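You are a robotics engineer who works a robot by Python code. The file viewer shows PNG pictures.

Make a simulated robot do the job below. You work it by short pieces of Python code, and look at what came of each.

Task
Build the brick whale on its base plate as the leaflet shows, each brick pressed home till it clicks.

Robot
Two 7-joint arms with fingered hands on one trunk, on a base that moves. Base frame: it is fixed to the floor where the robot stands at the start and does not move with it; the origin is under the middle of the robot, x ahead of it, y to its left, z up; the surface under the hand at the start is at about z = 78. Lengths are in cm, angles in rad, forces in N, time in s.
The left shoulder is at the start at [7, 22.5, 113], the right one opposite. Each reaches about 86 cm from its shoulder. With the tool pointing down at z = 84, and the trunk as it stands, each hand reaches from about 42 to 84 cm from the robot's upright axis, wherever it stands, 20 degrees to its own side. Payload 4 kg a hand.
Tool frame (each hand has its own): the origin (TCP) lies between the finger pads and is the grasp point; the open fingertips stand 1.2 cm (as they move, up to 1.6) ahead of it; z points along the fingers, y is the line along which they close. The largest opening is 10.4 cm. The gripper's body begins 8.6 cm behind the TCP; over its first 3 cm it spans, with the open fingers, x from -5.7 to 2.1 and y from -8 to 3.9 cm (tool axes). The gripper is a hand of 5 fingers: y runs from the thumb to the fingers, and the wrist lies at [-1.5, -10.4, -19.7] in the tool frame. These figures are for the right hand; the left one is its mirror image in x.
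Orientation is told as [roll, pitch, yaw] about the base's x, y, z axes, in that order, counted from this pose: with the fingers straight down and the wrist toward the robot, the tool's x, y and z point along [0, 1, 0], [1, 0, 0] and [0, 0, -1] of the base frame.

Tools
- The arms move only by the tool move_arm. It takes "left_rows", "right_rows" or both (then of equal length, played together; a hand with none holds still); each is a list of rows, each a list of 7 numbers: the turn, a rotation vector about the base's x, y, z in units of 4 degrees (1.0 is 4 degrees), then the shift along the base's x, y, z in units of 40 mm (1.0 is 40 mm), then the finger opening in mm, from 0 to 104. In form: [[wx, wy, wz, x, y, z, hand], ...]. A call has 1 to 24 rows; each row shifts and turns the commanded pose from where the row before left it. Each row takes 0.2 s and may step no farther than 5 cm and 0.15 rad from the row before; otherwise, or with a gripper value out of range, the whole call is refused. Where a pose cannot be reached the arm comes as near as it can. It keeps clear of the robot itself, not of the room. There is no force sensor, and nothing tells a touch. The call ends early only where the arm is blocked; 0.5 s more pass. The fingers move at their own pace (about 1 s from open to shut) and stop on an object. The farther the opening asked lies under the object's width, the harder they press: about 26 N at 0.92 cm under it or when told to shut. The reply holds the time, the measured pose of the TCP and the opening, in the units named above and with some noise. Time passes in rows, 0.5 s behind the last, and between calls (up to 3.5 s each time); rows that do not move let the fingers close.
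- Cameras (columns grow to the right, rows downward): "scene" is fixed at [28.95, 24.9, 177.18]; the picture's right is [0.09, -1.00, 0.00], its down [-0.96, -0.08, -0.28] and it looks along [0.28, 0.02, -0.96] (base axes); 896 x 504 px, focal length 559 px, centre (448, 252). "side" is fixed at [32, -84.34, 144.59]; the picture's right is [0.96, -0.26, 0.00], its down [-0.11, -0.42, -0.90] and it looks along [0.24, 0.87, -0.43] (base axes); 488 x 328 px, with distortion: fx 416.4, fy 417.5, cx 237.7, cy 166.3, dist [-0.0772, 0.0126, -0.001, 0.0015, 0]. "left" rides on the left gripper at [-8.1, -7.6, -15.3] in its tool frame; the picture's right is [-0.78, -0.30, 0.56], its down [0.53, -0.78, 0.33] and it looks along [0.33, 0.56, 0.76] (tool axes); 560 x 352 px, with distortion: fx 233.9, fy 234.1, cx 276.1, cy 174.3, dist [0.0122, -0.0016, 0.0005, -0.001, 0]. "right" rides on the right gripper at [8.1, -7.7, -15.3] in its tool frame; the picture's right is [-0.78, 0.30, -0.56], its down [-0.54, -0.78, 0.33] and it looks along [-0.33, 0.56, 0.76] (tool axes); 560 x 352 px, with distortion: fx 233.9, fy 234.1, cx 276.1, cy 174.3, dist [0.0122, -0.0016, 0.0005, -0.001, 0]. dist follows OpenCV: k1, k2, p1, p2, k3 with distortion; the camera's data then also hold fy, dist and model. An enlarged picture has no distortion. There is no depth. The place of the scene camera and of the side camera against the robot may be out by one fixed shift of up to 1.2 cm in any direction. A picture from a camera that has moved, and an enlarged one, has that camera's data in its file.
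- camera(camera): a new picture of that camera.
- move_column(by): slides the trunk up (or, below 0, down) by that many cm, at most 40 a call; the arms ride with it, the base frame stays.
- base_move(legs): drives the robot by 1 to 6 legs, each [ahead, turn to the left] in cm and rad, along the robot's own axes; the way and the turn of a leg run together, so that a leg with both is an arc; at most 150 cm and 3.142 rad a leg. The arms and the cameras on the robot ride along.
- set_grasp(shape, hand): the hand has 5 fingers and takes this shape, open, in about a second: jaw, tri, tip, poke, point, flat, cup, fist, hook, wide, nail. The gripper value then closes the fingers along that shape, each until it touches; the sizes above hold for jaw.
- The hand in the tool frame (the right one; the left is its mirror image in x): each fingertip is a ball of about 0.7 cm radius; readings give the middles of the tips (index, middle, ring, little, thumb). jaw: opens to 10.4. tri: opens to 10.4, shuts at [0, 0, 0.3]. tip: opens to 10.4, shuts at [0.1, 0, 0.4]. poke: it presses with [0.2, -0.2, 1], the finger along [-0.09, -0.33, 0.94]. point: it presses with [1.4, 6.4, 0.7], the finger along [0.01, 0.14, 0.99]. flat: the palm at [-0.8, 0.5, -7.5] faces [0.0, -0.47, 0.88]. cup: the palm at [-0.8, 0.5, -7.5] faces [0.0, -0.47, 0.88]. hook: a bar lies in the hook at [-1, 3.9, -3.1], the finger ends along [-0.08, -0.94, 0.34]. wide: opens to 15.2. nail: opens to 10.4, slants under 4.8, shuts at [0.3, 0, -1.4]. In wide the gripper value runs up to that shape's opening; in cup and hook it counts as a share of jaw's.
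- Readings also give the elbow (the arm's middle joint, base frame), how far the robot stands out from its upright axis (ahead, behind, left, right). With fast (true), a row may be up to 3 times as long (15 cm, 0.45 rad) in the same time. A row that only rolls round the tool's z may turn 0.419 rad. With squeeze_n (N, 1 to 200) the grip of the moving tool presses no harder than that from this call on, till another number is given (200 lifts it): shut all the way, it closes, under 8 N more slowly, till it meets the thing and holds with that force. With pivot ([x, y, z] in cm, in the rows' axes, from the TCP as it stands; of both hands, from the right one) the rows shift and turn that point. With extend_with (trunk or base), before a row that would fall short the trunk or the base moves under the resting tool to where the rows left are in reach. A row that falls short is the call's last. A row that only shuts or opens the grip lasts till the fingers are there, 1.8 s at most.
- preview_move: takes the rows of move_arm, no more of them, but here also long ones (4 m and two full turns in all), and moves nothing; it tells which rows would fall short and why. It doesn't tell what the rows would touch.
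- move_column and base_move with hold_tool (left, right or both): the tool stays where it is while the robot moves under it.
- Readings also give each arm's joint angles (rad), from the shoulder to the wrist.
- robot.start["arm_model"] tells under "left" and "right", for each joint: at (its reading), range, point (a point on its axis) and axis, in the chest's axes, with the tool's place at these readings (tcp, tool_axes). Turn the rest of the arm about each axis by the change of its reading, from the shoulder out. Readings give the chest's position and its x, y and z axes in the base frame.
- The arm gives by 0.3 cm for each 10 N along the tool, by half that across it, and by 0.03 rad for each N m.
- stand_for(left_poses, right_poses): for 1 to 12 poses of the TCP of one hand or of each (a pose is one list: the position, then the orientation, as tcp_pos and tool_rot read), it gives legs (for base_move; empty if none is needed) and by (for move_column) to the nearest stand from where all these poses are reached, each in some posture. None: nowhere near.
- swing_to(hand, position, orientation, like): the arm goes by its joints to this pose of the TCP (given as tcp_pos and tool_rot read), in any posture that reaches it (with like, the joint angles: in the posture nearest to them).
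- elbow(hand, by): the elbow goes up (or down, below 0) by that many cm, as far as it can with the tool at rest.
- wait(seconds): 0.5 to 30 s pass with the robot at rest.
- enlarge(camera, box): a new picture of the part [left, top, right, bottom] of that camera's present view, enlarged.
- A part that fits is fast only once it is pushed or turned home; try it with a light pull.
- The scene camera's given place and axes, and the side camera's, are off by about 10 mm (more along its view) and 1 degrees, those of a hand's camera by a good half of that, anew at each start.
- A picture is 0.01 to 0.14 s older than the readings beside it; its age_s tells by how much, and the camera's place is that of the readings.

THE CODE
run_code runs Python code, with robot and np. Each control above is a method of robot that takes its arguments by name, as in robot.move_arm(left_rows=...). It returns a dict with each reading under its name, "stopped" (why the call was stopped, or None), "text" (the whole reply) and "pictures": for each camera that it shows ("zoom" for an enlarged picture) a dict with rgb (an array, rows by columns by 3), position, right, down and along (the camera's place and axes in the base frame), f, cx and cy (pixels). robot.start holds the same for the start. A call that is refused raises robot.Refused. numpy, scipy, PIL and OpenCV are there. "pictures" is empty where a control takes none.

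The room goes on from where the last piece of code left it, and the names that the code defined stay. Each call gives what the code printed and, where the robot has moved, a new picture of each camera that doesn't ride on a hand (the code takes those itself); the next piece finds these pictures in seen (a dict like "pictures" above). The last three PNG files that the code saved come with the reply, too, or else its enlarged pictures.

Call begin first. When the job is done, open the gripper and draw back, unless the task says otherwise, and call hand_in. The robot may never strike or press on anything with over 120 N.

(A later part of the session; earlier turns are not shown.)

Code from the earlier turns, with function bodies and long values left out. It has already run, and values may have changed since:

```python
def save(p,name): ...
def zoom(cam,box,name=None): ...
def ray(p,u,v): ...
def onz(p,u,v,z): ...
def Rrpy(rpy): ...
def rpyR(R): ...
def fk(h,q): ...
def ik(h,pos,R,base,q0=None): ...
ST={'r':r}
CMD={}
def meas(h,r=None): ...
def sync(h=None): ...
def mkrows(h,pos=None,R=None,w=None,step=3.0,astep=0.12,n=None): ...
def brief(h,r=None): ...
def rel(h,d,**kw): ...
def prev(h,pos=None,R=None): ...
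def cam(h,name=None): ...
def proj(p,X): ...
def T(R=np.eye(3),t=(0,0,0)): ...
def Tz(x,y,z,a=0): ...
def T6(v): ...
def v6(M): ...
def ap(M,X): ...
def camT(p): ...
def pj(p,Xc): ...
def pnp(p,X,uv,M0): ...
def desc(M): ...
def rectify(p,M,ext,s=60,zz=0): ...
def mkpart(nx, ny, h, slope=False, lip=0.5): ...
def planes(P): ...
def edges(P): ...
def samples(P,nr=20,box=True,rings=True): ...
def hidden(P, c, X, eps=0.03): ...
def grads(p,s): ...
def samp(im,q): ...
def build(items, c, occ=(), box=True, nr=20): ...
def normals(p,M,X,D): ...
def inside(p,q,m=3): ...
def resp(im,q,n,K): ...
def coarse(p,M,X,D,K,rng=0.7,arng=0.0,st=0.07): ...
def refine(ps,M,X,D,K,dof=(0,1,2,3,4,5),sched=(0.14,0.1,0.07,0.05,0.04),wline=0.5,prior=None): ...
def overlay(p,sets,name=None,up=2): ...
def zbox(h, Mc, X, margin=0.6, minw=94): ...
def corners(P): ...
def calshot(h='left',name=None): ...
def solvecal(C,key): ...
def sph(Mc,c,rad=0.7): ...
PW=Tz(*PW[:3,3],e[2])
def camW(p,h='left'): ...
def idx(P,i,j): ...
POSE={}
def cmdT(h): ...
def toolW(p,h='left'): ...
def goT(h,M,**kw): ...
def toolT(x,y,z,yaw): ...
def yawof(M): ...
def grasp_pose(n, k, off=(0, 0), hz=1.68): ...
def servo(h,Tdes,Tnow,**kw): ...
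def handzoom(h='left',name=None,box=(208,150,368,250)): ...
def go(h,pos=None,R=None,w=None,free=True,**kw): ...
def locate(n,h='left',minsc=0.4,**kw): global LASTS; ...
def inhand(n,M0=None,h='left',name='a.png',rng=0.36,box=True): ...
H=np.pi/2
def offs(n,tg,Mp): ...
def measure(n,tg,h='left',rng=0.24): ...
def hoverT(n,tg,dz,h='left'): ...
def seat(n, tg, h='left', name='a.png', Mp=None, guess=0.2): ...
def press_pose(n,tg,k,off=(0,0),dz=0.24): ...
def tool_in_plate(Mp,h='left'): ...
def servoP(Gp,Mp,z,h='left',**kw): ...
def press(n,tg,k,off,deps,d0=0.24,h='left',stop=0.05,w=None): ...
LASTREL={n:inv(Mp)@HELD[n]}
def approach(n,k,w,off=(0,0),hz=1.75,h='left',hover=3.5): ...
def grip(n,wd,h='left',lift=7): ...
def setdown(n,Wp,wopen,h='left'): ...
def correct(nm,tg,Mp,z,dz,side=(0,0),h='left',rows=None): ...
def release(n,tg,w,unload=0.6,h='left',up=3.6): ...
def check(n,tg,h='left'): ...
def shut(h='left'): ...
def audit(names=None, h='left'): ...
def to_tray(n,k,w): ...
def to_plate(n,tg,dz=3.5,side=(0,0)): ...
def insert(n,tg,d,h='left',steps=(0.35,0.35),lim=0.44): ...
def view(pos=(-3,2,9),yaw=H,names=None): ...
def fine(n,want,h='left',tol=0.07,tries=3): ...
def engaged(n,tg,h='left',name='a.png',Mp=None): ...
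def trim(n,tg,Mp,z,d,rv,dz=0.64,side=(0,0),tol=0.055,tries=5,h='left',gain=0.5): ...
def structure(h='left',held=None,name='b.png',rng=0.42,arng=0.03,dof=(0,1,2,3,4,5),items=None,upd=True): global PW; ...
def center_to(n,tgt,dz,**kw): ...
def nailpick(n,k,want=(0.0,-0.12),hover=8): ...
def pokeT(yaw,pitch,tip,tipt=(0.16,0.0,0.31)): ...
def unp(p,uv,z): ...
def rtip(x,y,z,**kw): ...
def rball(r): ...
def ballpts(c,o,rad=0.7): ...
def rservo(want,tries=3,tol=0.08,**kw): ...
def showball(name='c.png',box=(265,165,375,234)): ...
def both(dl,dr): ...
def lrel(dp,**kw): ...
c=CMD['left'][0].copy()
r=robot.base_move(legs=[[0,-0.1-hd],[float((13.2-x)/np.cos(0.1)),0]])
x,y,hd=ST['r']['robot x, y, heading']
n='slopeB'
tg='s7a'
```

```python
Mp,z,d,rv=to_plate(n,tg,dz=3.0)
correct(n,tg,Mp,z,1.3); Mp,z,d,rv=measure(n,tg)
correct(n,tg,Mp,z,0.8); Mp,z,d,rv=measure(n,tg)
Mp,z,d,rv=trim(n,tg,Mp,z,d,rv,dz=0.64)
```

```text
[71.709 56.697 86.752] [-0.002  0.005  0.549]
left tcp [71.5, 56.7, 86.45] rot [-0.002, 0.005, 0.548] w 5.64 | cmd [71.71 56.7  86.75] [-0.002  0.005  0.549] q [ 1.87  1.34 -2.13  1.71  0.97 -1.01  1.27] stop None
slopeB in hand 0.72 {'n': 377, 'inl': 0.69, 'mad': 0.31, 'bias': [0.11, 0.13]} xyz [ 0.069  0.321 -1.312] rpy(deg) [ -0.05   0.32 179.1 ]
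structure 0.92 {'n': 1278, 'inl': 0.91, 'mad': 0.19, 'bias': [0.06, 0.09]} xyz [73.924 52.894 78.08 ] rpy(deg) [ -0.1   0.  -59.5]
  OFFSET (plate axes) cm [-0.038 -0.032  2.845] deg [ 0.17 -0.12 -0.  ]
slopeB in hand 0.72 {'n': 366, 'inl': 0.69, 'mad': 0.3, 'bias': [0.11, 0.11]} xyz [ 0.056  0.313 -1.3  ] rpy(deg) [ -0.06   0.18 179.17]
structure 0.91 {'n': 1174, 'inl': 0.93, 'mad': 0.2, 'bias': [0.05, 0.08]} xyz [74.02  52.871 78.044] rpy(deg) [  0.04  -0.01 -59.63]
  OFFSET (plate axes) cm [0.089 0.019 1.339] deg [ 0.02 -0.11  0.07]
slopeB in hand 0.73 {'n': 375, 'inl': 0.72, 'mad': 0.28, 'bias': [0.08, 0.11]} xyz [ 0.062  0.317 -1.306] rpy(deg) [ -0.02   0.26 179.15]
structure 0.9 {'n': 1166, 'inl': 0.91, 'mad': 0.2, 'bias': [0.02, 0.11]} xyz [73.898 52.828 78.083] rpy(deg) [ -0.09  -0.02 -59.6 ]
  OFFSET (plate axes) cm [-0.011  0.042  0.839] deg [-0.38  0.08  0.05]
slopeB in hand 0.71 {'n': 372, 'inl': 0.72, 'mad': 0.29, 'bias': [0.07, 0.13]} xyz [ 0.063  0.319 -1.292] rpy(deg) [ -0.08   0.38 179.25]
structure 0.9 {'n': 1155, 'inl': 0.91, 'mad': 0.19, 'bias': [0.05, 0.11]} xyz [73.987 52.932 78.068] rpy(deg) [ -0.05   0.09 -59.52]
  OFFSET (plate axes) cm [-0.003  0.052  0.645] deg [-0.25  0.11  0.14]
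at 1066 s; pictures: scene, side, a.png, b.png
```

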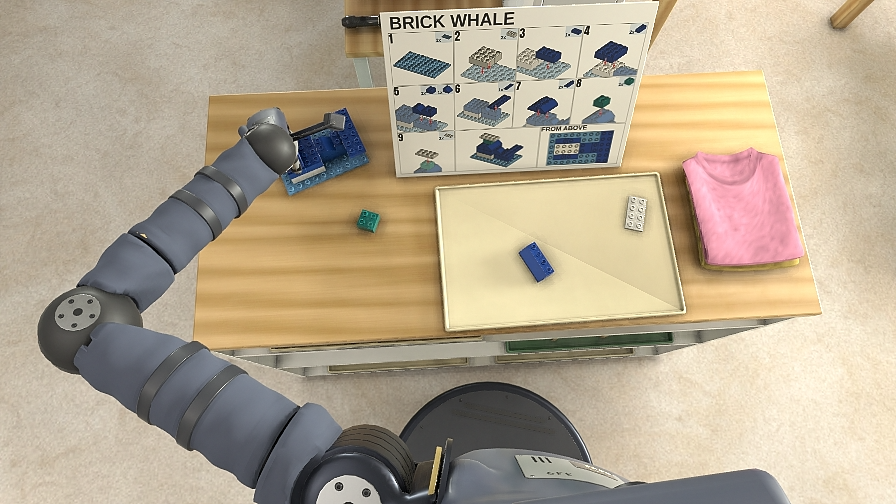

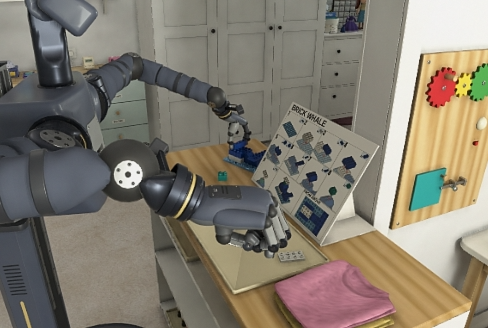

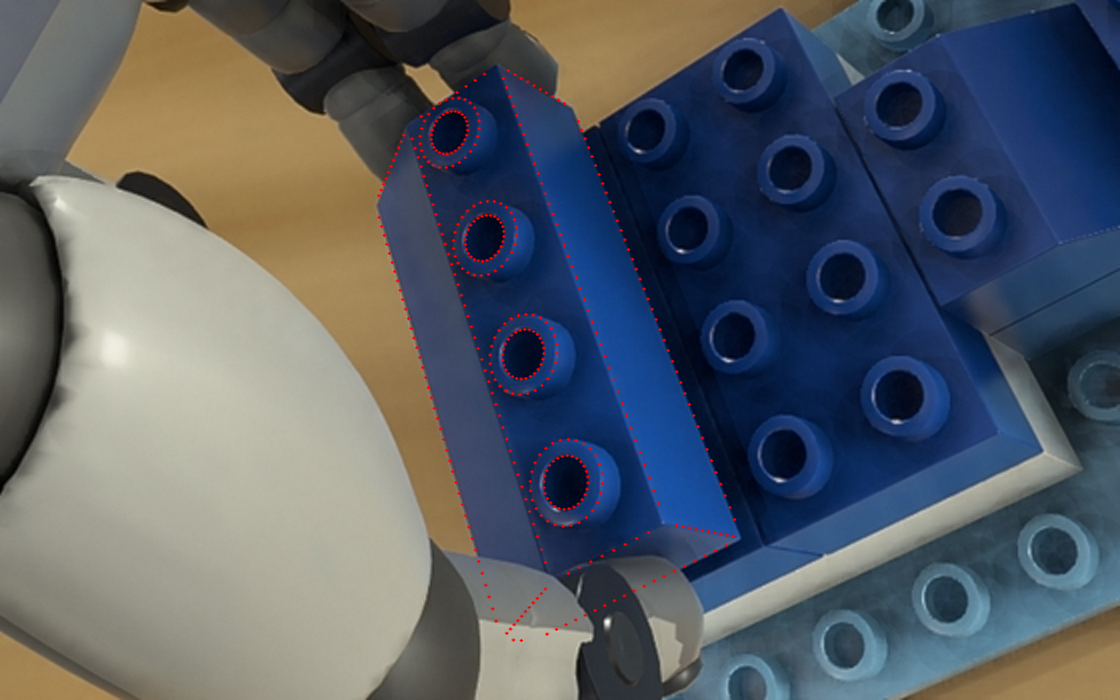

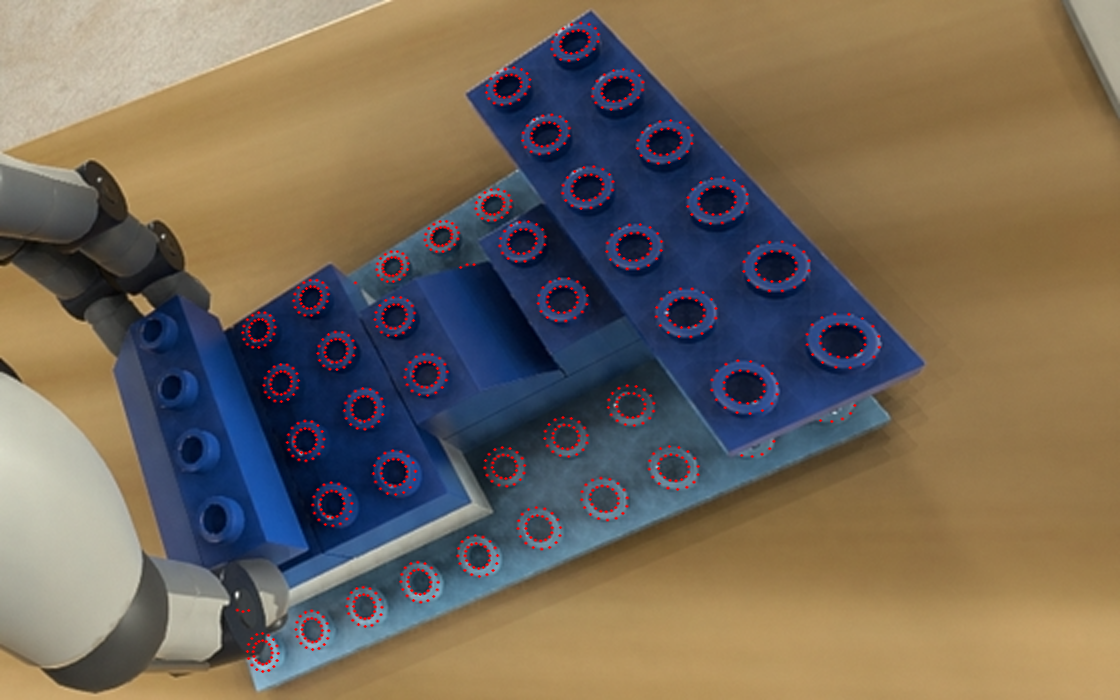

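```python
Mp,z,d,rv=insert(n,tg,d,steps=(0.35,0.35))
```

```text
slopeB in hand 0.71 {'n': 367, 'inl': 0.71, 'mad': 0.33, 'bias': [0.11, 0.1]} xyz [ 0.061  0.328 -1.269] rpy(deg) [ -0.96   0.58 179.21]
structure 0.9 {'n': 1166, 'inl': 0.91, 'mad': 0.21, 'bias': [0.03, 0.08]} xyz [73.953 52.849 78.038] rpy(deg) [ -0.03  -0.04 -59.54]
  OFFSET (plate axes) cm [0.09  0.044 0.351] deg [0.03 1.03 0.08]
slopeB in hand 0.73 {'n': 373, 'inl': 0.71, 'mad': 0.29, 'bias': [0.1, 0.08]} xyz [ 0.092  0.344 -1.228] rpy(deg) [ -0.96   0.85 179.18]
structure 0.89 {'n': 1162, 'inl': 0.91, 'mad': 0.21, 'bias': [0.04, 0.09]} xyz [73.895 52.879 78.008] rpy(deg) [ -0.03   0.01 -59.53]
  OFFSET (plate axes) cm [0.084 0.05  0.319] deg [0.54 0.93 0.14]
slopeB in hand 0.72 {'n': 364, 'inl': 0.7, 'mad': 0.3, 'bias': [0.1, 0.1]} xyz [ 0.06   0.378 -1.195] rpy(deg) [ -1.33   0.72 179.07]
structure 0.91 {'n': 1171, 'inl': 0.92, 'mad': 0.21, 'bias': [0.04, 0.11]} xyz [73.901 52.876 78.008] rpy(deg) [ -0.04   0.01 -59.54]
  OFFSET (plate axes) cm [0.084 0.044 0.327] deg [0.51 1.24 0.1 ]
at 1070 s; pictures: scene, side, a.png, b.png
```

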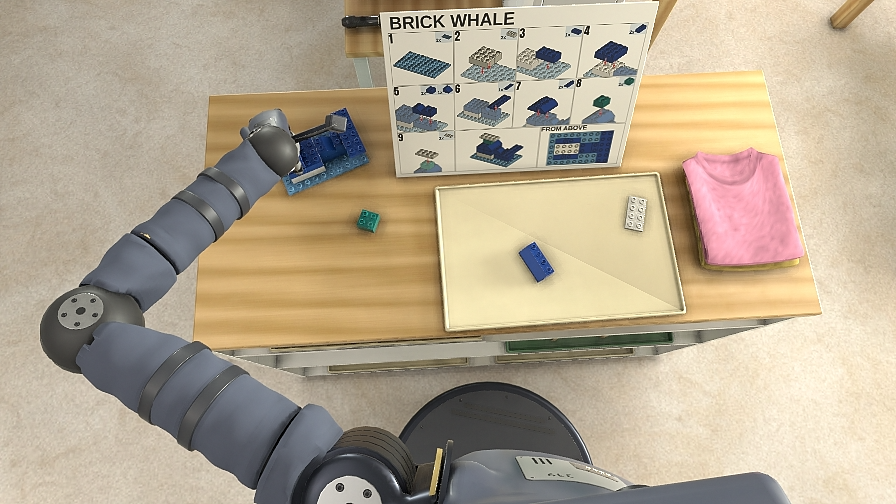

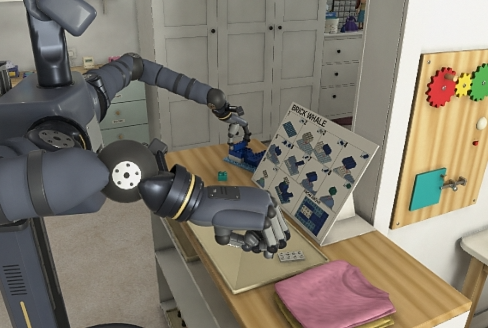

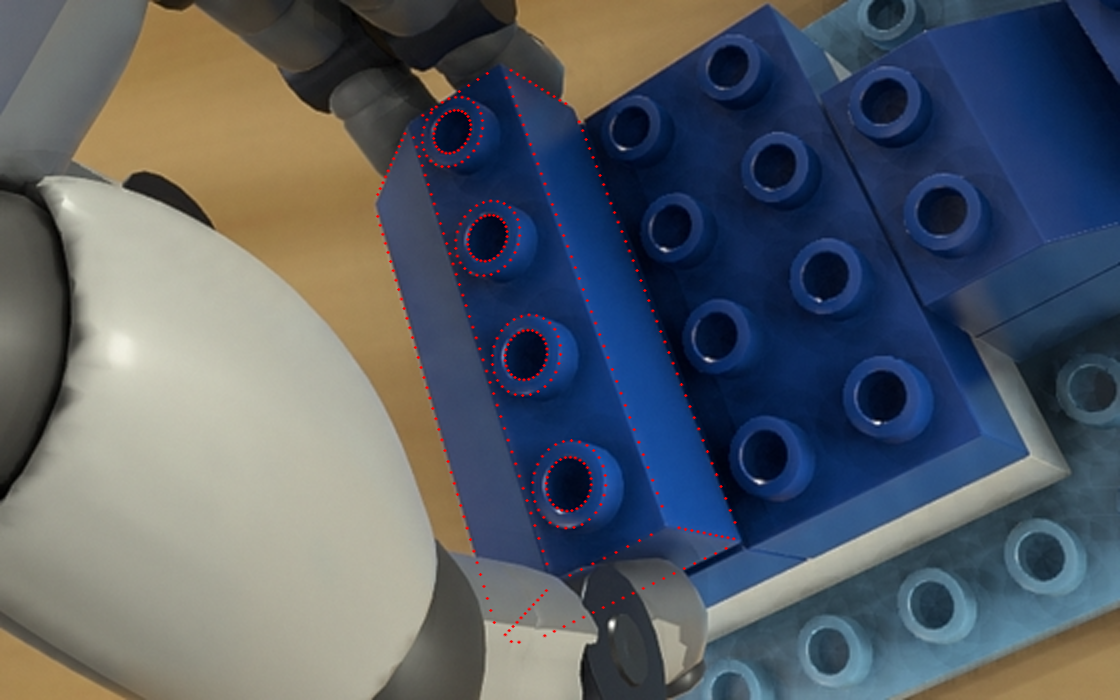

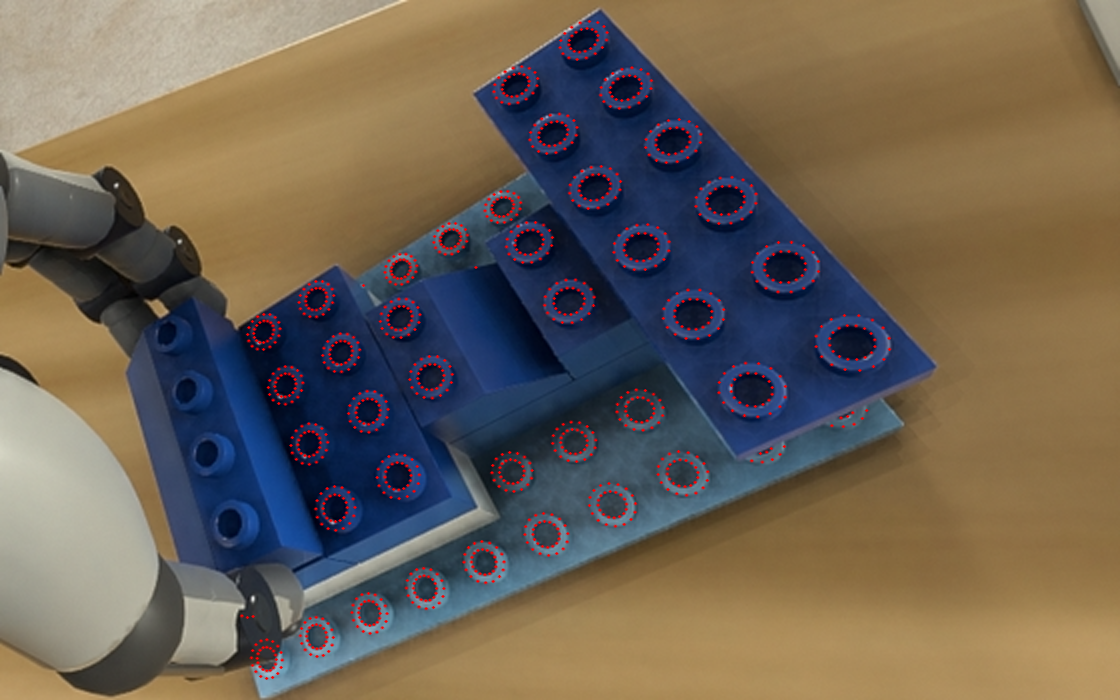

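```python
Xw=PW[:3,0]; Yw=PW[:3,1]
rel('left',np.array([0,0,0.45])-0.07*Xw-0.03*Yw,n=2,free=False,quiet=True); Mp,z,d,rv=measure(n,tg)
rel('left',[0,0,-0.4],n=2,free=False,quiet=True); Mp,z,d,rv=measure(n,tg)
d,rv=release(n,tg,80,unload=0.5)
```

```text
slopeB in hand 0.71 {'n': 360, 'inl': 0.71, 'mad': 0.32, 'bias': [0.08, 0.1]} xyz [ 0.083  0.334 -1.229] rpy(deg) [ -0.95   0.68 179.02]
structure 0.91 {'n': 1167, 'inl': 0.92, 'mad': 0.21, 'bias': [0.04, 0.09]} xyz [73.902 52.879 78.001] rpy(deg) [ -0.02   0.02 -59.53]
  OFFSET (plate axes) cm [0.085 0.034 0.343] deg [ 0.39  0.88 -0.1 ]
slopeB in hand 0.71 {'n': 368, 'inl': 0.71, 'mad': 0.29, 'bias': [0.09, 0.1]} xyz [ 0.074  0.355 -1.199] rpy(deg) [ -0.99   0.82 178.97]
structure 0.9 {'n': 1165, 'inl': 0.92, 'mad': 0.2, 'bias': [0.03, 0.09]} xyz [73.893 52.878 78.01 ] rpy(deg) [ -0.05   0.04 -59.52]
  OFFSET (plate axes) cm [0.078 0.058 0.317] deg [ 0.6   0.88 -0.12]
structure 0.9 {'n': 1165, 'inl': 0.92, 'mad': 0.2, 'bias': [0.02, 0.08]} xyz [73.893 52.878 78.01 ] rpy(deg) [ -0.05   0.03 -59.52]
structure 0.9 {'n': 1187, 'inl': 0.94, 'mad': 0.19, 'bias': [0.03, 0.08]} xyz [73.85  52.88  78.041] rpy(deg) [ -0.06  -0.07 -59.54]
slopeB in hand 0.82 {'n': 388, 'inl': 0.75, 'mad': 0.24, 'bias': [0.1, 0.1]} xyz [ 0.142  0.109 -4.723] rpy(deg) [ -0.72   0.75 179.43]
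  OFFSET (plate axes) cm [0.094 0.078 0.367] deg [0.15 0.77 0.34]
at 1076 s; pictures: scene, side, b.png, a.png
```

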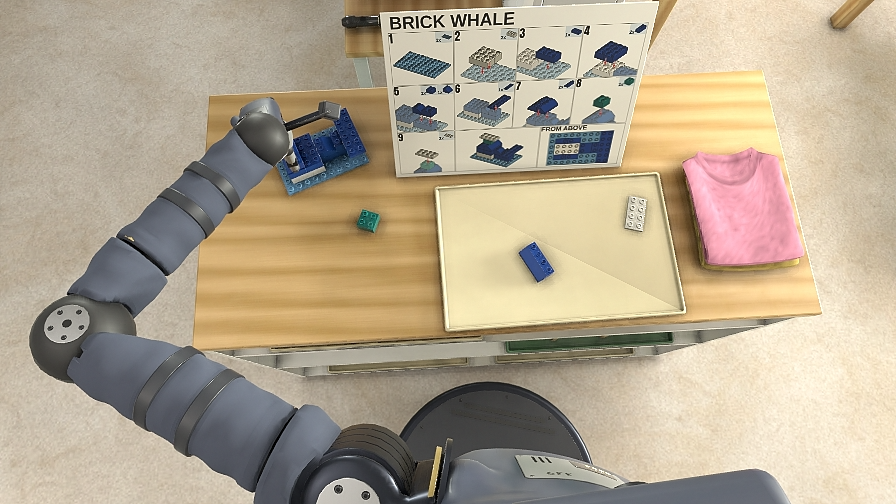

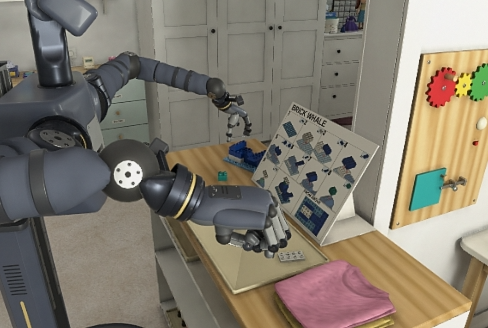

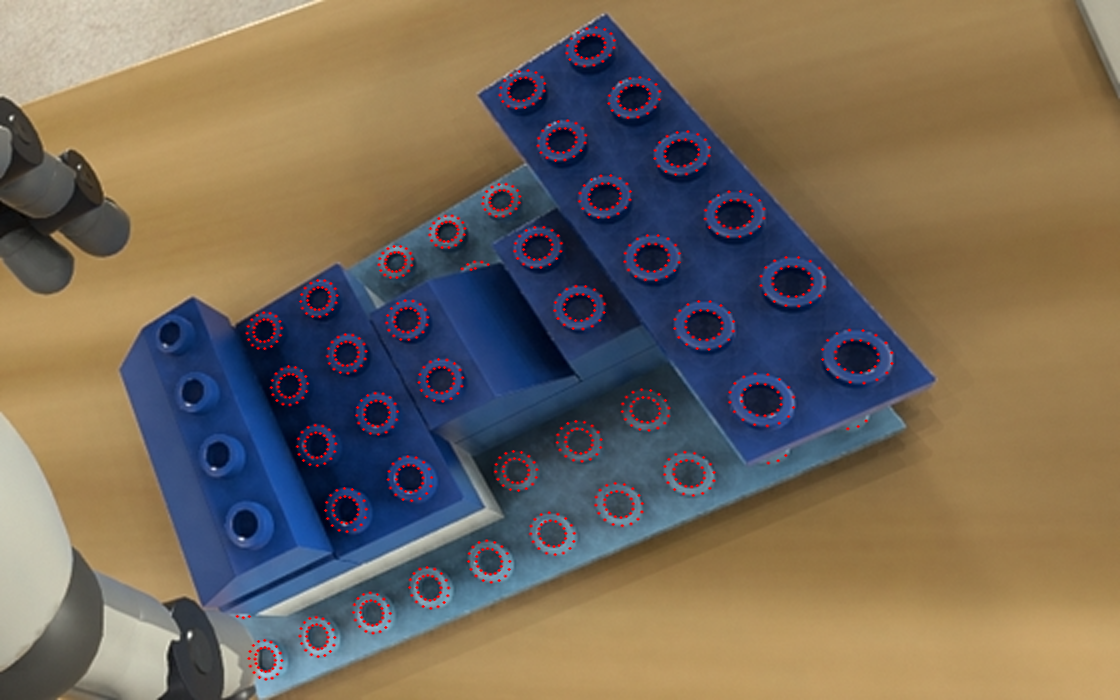

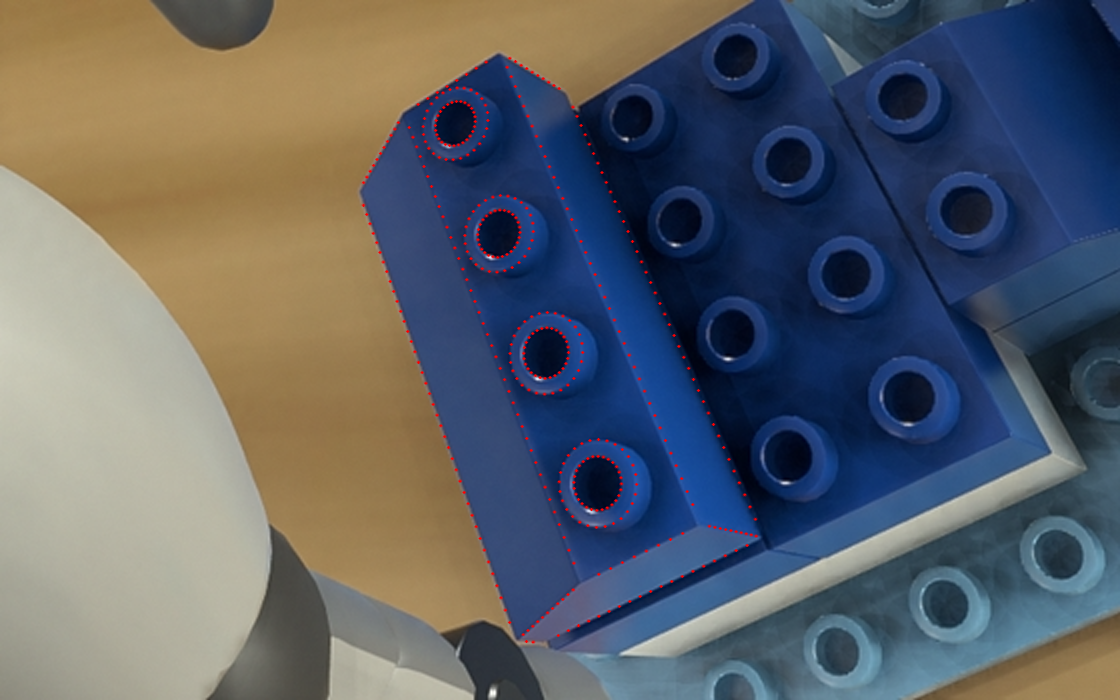

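```python
Mp,z=structure('left',held=n)
Gp=LASTREL[n]@toolT(0,0.25,1.35,np.pi); Gp=T(Rrpy([0,0,H]),Gp[:3,3]-[0,0.12,0])
servoP(Tz(0,0,1.2)@Gp,Mp,z,quiet=True,step=1.0); robot.wait(seconds=0.5); check(n,tg)
Mp,z=structure('left',held=n); servoP(Gp,Mp,z,quiet=True,step=0.6); robot.wait(seconds=0.5); check(n,tg)
go('left',w=68,quiet=True); go('left',w=52,quiet=True,free=False); rel('left',[0,0,0.3],n=2,quiet=True)
Mp,z,d,rv=measure(n,tg)
Mp,z,d,rv=trim(n,tg,Mp,z,d,rv,dz=0.56,tol=0.04,tries=6)
```

```text
structure 0.93 {'n': 1184, 'inl': 0.94, 'mad': 0.19, 'bias': [0.03, 0.07]} xyz [73.85  52.88  78.041] rpy(deg) [ -0.06  -0.08 -59.54]
structure 0.88 {'n': 1153, 'inl': 0.9, 'mad': 0.2, 'bias': [0.05, 0.1]} xyz [73.874 52.831 77.981] rpy(deg) [ -0.14  -0.01 -59.55]
slopeB in hand 0.74 {'n': 382, 'inl': 0.77, 'mad': 0.26, 'bias': [0.12, 0.06]} xyz [ 0.085  0.217 -2.486] rpy(deg) [  -0.48    0.18 -179.52]
  OFFSET (plate axes) cm [0.083 0.087 0.361] deg [0.22 0.81 0.36]
structure 0.9 {'n': 1157, 'inl': 0.91, 'mad': 0.19, 'bias': [0.05, 0.09]} xyz [73.874 52.833 77.983] rpy(deg) [ -0.12   0.02 -59.55]
structure 0.88 {'n': 1157, 'inl': 0.9, 'mad': 0.21, 'bias': [0.03, 0.09]} xyz [73.836 52.816 77.998] rpy(deg) [ -0.05  -0.03 -59.57]
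slopeB in hand 0.71 {'n': 373, 'inl': 0.73, 'mad': 0.27, 'bias': [0.09, 0.03]} xyz [ 0.131  0.429 -1.32 ] rpy(deg) [  -1.15    0.03 -179.56]
  OFFSET (plate axes) cm [0.079 0.088 0.358] deg [0.26 0.8  0.33]
slopeB in hand 0.72 {'n': 366, 'inl': 0.69, 'mad': 0.27, 'bias': [0.07, 0.07]} xyz [-0.003  0.495 -1.302] rpy(deg) [  -0.99    0.21 -179.99]
structure 0.87 {'n': 1162, 'inl': 0.92, 'mad': 0.2, 'bias': [0.04, 0.09]} xyz [74.016 52.853 78.099] rpy(deg) [ -0.04  -0.02 -59.51]
  OFFSET (plate axes) cm [-0.007 -0.09   0.696] deg [ 0.45  0.63 -0.09]
slopeB in hand 0.73 {'n': 377, 'inl': 0.7, 'mad': 0.25, 'bias': [0.07, 0.11]} xyz [ 0.005  0.501 -1.315] rpy(deg) [ -0.99   0.27 179.99]
structure 0.89 {'n': 1171, 'inl': 0.92, 'mad': 0.2, 'bias': [0.04, 0.11]} xyz [74.085 52.945 78.058] rpy(deg) [  0.04  -0.02 -59.63]
  OFFSET (plate axes) cm [-0.095 -0.035  0.567] deg [ 0.51  0.65 -0.1 ]
slopeB in hand 0.72 {'n': 360, 'inl': 0.7, 'mad': 0.25, 'bias': [0.06, 0.19]} xyz [-0.001  0.496 -1.309] rpy(deg) [  -0.96    0.24 -179.96]
structure 0.88 {'n': 1164, 'inl': 0.92, 'mad': 0.2, 'bias': [0.03, 0.08]} xyz [74.009 52.823 78.138] rpy(deg) [ -0.05  -0.08 -59.47]
  OFFSET (plate axes) cm [ 0.016 -0.05   0.563] deg [-0.08  0.27  0.27]
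slopeB in hand 0.7 {'n': 364, 'inl': 0.67, 'mad': 0.24, 'bias': [0.07, 0.11]} xyz [ 0.022  0.523 -1.309] rpy(deg) [ -1.12   0.2  178.88]
structure 0.83 {'n': 1159, 'inl': 0.91, 'mad': 0.2, 'bias': [0.04, 0.08]} xyz [73.962 52.835 78.008] rpy(deg) [ -0.12   0.02 -59.62]
  OFFSET (plate axes) cm [ 0.064 -0.076  0.546] deg [-0.11  0.41 -0.87]
slopeB in hand 0.7 {'n': 354, 'inl': 0.69, 'mad': 0.27, 'bias': [0.08, 0.14]} xyz [-0.01   0.508 -1.293] rpy(deg) [ -1.72   0.07 179.31]
structure 0.91 {'n': 1169, 'inl': 0.92, 'mad': 0.2, 'bias': [0.05, 0.08]} xyz [73.858 52.918 77.959] rpy(deg) [ -0.04   0.03 -59.56]
  OFFSET (plate axes) cm [ 0.026 -0.062  0.652] deg [-0.45  0.58  0.05]
slopeB in hand 0.71 {'n': 359, 'inl': 0.68, 'mad': 0.25, 'bias': [0.1, 0.08]} xyz [-0.004  0.482 -1.323] rpy(deg) [ -2.04   0.12 179.89]
structure 0.9 {'n': 1160, 'inl': 0.91, 'mad': 0.2, 'bias': [0.03, 0.08]} xyz [73.949 52.826 77.973] rpy(deg) [ -0.05  -0.08 -59.46]
  OFFSET (plate axes) cm [ 0.052 -0.052  0.495] deg [-0.44  0.88  0.61]
slopeB in hand 0.74 {'n': 365, 'inl': 0.7, 'mad': 0.27, 'bias': [0.08, 0.14]} xyz [ 0.001  0.483 -1.327] rpy(deg) [ -2.     0.19 179.87]
structure 0.9 {'n': 1169, 'inl': 0.92, 'mad': 0.2, 'bias': [0.03, 0.07]} xyz [73.893 52.894 78.033] rpy(deg) [ -0.04  -0.05 -59.48]
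  OFFSET (plate axes) cm [0.033 0.019 0.629] deg [0.11 0.65 0.11]
at 1090 s; pictures: scene, side, a.png, b.png
```

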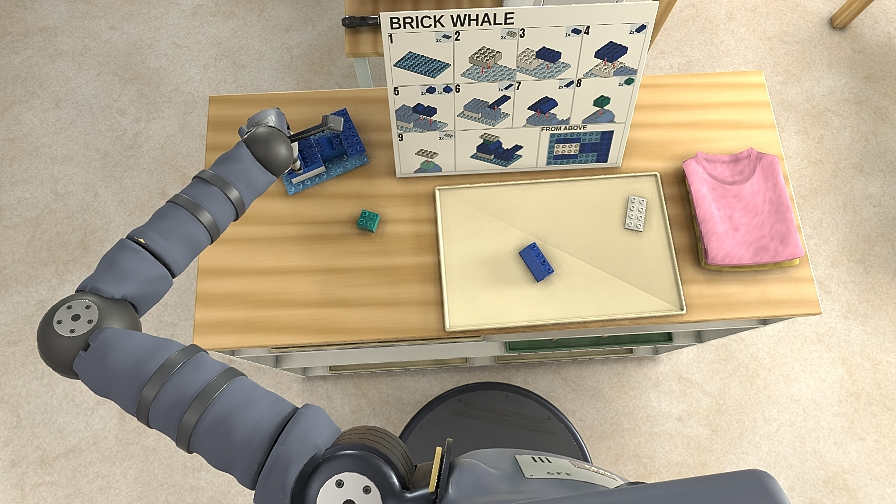

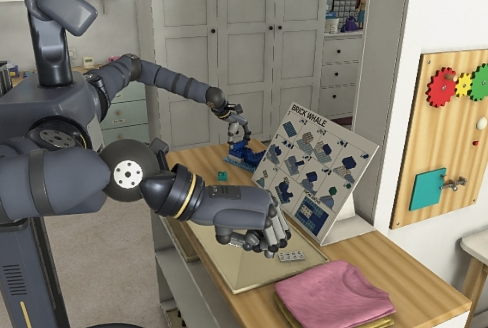

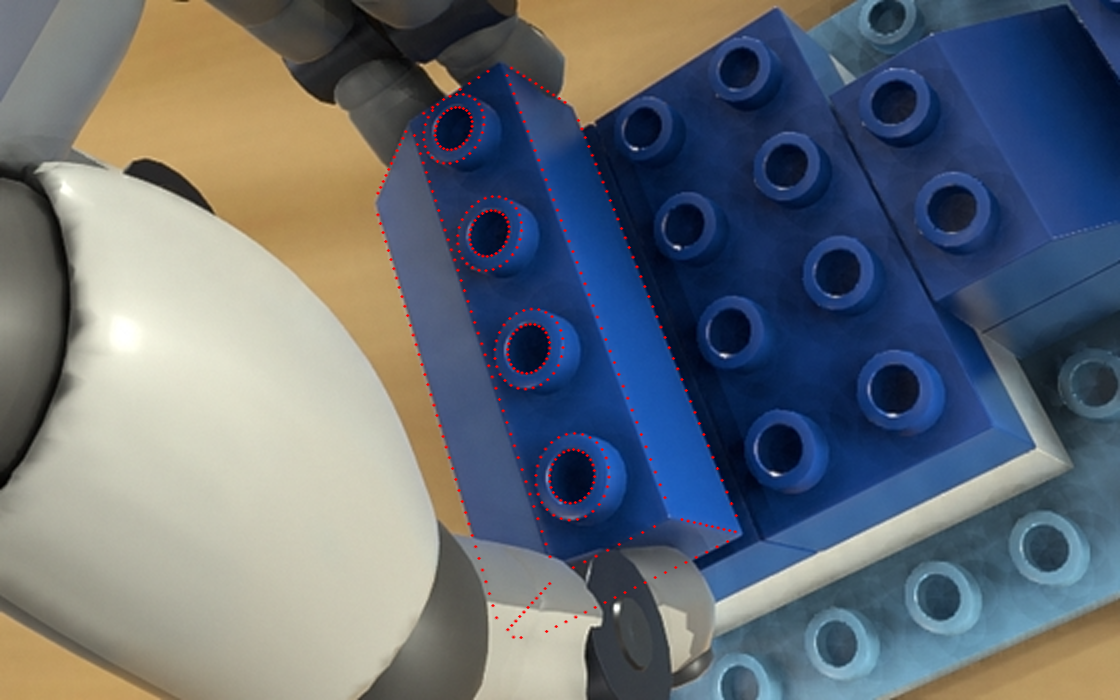

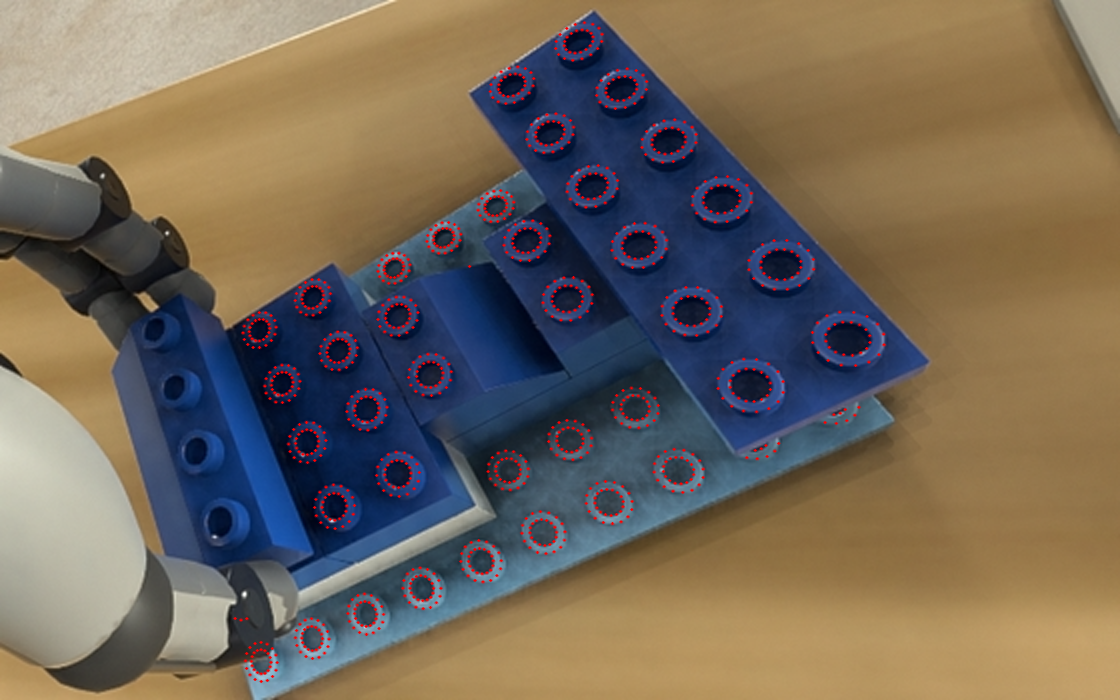

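```python
def creep_in(n,tg,d,tries=7,goal=0.305):
    for i in range(tries):
        Xw,Yw=PW[:3,0],PW[:3,1]
        if d[2]<goal: break
        if np.abs(d[:2]).max()>0.06: dz=0.40-d[2]
        else: dz=-min(0.2,max(0.08,d[2]-0.25))
        rel('left',np.array([0,0,dz])-0.6*d[0]*Xw-0.6*d[1]*Yw,n=1,free=False,quiet=True); Mp,z,d,rv=measure(n,tg)
        if d[2]<0.33 and np.abs(d[:2]).max()<0.05: break
    return Mp,z,d,rv
Mp,z,d,rv=creep_in(n,tg,d)
```

```text
slopeB in hand 0.73 {'n': 362, 'inl': 0.69, 'mad': 0.26, 'bias': [0.07, 0.15]} xyz [-0.004  0.481 -1.321] rpy(deg) [ -1.99   0.14 179.91]
structure 0.87 {'n': 1170, 'inl': 0.92, 'mad': 0.21, 'bias': [0.05, 0.07]} xyz [73.903 52.905 78.153] rpy(deg) [ -0.02   0.02 -59.49]
  OFFSET (plate axes) cm [-0.042  0.065  0.403] deg [0.03 0.62 0.13]
slopeB in hand 0.74 {'n': 366, 'inl': 0.69, 'mad': 0.27, 'bias': [0.06, 0.13]} xyz [-0.004  0.481 -1.322] rpy(deg) [ -2.     0.15 179.9 ]
structure 0.91 {'n': 1173, 'inl': 0.92, 'mad': 0.2, 'bias': [0.05, 0.08]} xyz [73.904 52.899 78.155] rpy(deg) [ -0.02   0.01 -59.5 ]
  OFFSET (plate axes) cm [-0.046  0.068  0.412] deg [0.04 0.64 0.13]
slopeB in hand 0.71 {'n': 369, 'inl': 0.7, 'mad': 0.28, 'bias': [0.08, 0.09]} xyz [-0.01   0.505 -1.317] rpy(deg) [  -2.04    0.06 -179.86]
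structure 0.88 {'n': 1171, 'inl': 0.92, 'mad': 0.2, 'bias': [0.05, 0.11]} xyz [73.96  52.854 78.056] rpy(deg) [ -0.05  -0.01 -59.56]
  OFFSET (plate axes) cm [0.025 0.017 0.404] deg [-0.04  0.71  0.38]
slopeB in hand 0.74 {'n': 370, 'inl': 0.7, 'mad': 0.29, 'bias': [0.06, 0.14]} xyz [-0.01   0.513 -1.29 ] rpy(deg) [  -2.38    0.17 -179.91]
structure 0.9 {'n': 1173, 'inl': 0.93, 'mad': 0.21, 'bias': [0.06, 0.1]} xyz [73.933 52.854 78.086] rpy(deg) [ -0.1   -0.09 -59.62]
  OFFSET (plate axes) cm [0.037 0.02  0.345] deg [0.12 1.02 0.32]
slopeB in hand 0.7 {'n': 371, 'inl': 0.69, 'mad': 0.3, 'bias': [0.08, 0.08]} xyz [ 0.016  0.56  -1.303] rpy(deg) [ -2.42   0.28 179.12]
structure 0.91 {'n': 1169, 'inl': 0.92, 'mad': 0.21, 'bias': [0.04, 0.11]} xyz [73.938 52.846 78.083] rpy(deg) [ -0.12  -0.11 -59.62]
  OFFSET (plate axes) cm [0.009 0.041 0.333] deg [ 0.27  1.07 -0.64]
slopeB in hand 0.74 {'n': 372, 'inl': 0.7, 'mad': 0.29, 'bias': [0.07, 0.15]} xyz [ 0.011  0.545 -1.287] rpy(deg) [ -2.23   0.18 179.17]
structure 0.88 {'n': 1173, 'inl': 0.92, 'mad': 0.2, 'bias': [0.03, 0.08]} xyz [73.876 52.615 78.135] rpy(deg) [ -0.04   0.03 -60.11]
  OFFSET (plate axes) cm [-0.065  0.053  0.273] deg [ 0.2   0.83 -0.07]
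at 1095 s; pictures: scene, side, a.png, b.png
```

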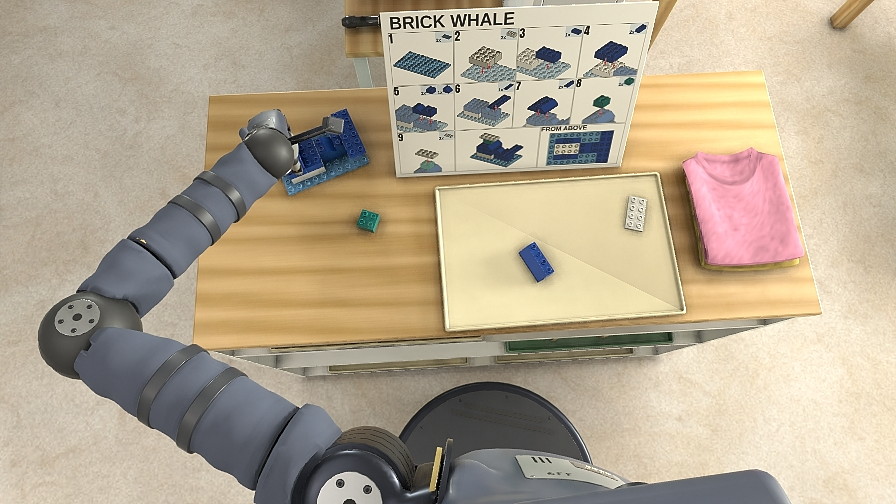

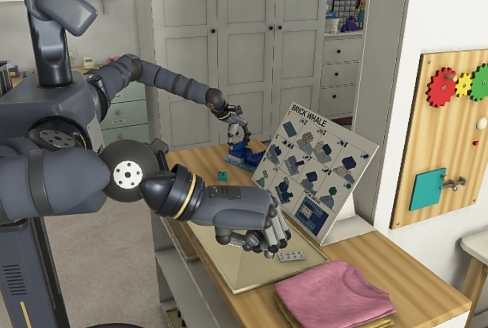

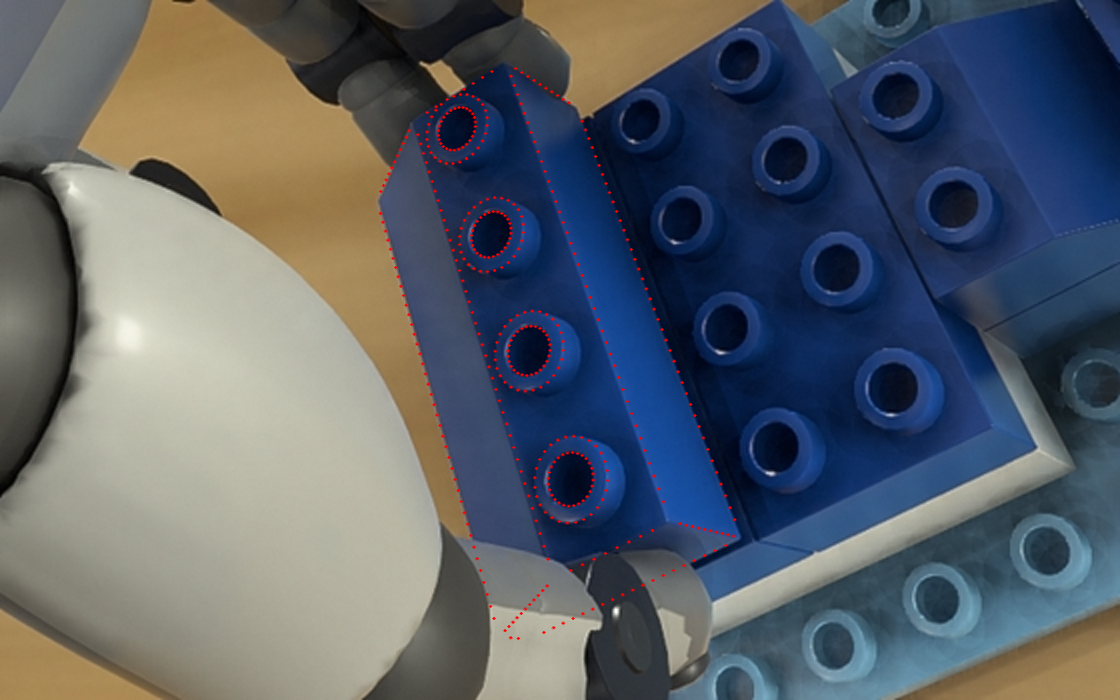

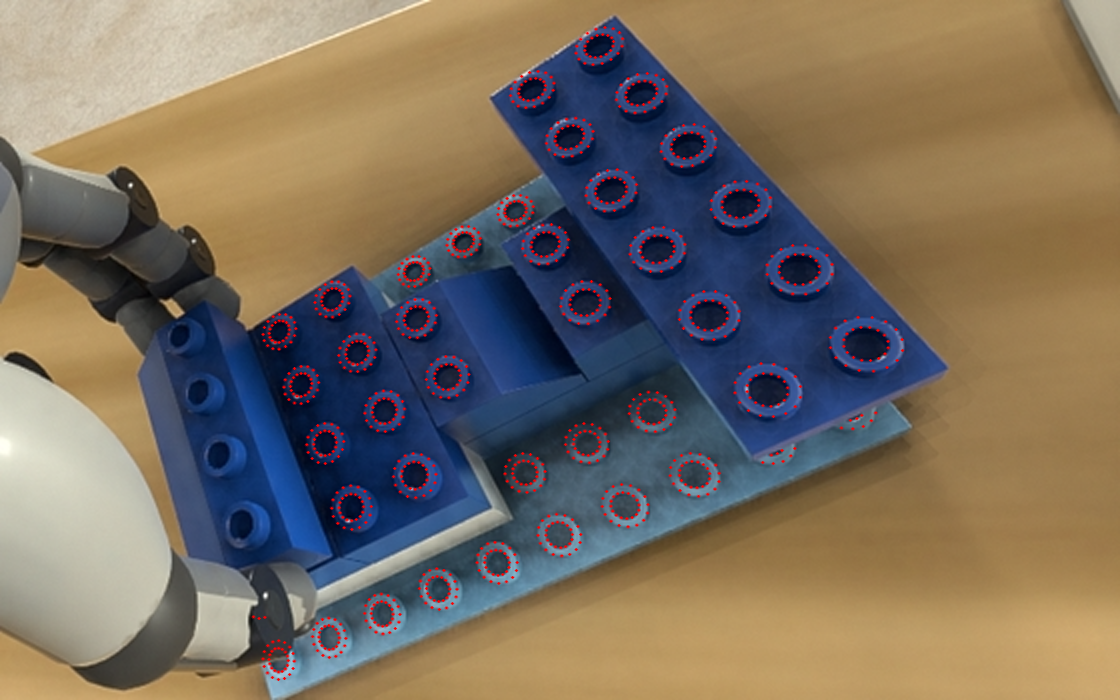

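```python
for s in (0.4,0.4):
    rel('left',[0,0,-s],n=2,free=False,quiet=True); Mp,z,d,rv=measure(n,tg)
d,rv=release(n,tg,80,unload=0.7)
```

```text
slopeB in hand 0.74 {'n': 366, 'inl': 0.7, 'mad': 0.29, 'bias': [0.09, 0.07]} xyz [-0.008  0.558 -1.228] rpy(deg) [ -3.04   0.1  179.27]
structure 0.86 {'n': 1176, 'inl': 0.92, 'mad': 0.2, 'bias': [0.04, 0.12]} xyz [73.816 52.858 77.991] rpy(deg) [  0.04   0.02 -60.11]
  OFFSET (plate axes) cm [-0.063  0.053  0.247] deg [0.25 1.6  0.01]
slopeB in hand 0.74 {'n': 370, 'inl': 0.7, 'mad': 0.26, 'bias': [0.06, 0.02]} xyz [ 0.035  0.593 -1.198] rpy(deg) [ -3.87   0.19 179.18]
structure 0.9 {'n': 1169, 'inl': 0.92, 'mad': 0.2, 'bias': [0.04, 0.1]} xyz [73.695 52.797 78.085] rpy(deg) [ -0.11   0.   -60.11]
  OFFSET (plate axes) cm [-0.08   0.073  0.205] deg [ 0.62  2.41 -0.08]
structure 0.91 {'n': 1171, 'inl': 0.93, 'mad': 0.2, 'bias': [0.04, 0.09]} xyz [73.693 52.803 78.089] rpy(deg) [ -0.08   0.03 -60.1 ]
structure 0.89 {'n': 1165, 'inl': 0.92, 'mad': 0.19, 'bias': [0.03, 0.07]} xyz [73.885 52.85  77.978] rpy(deg) [ -0.01   0.02 -60.08]
slopeB in hand 0.81 {'n': 389, 'inl': 0.78, 'mad': 0.25, 'bias': [0.11, 0.1]} xyz [ 0.016  0.709 -4.63 ] rpy(deg) [ -3.8   0.3 179.3]
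  OFFSET (plate axes) cm [-0.042  0.024  0.249] deg [0.22 2.43 0.09]
at 1101 s; pictures: scene, side, b.png, a.png
```

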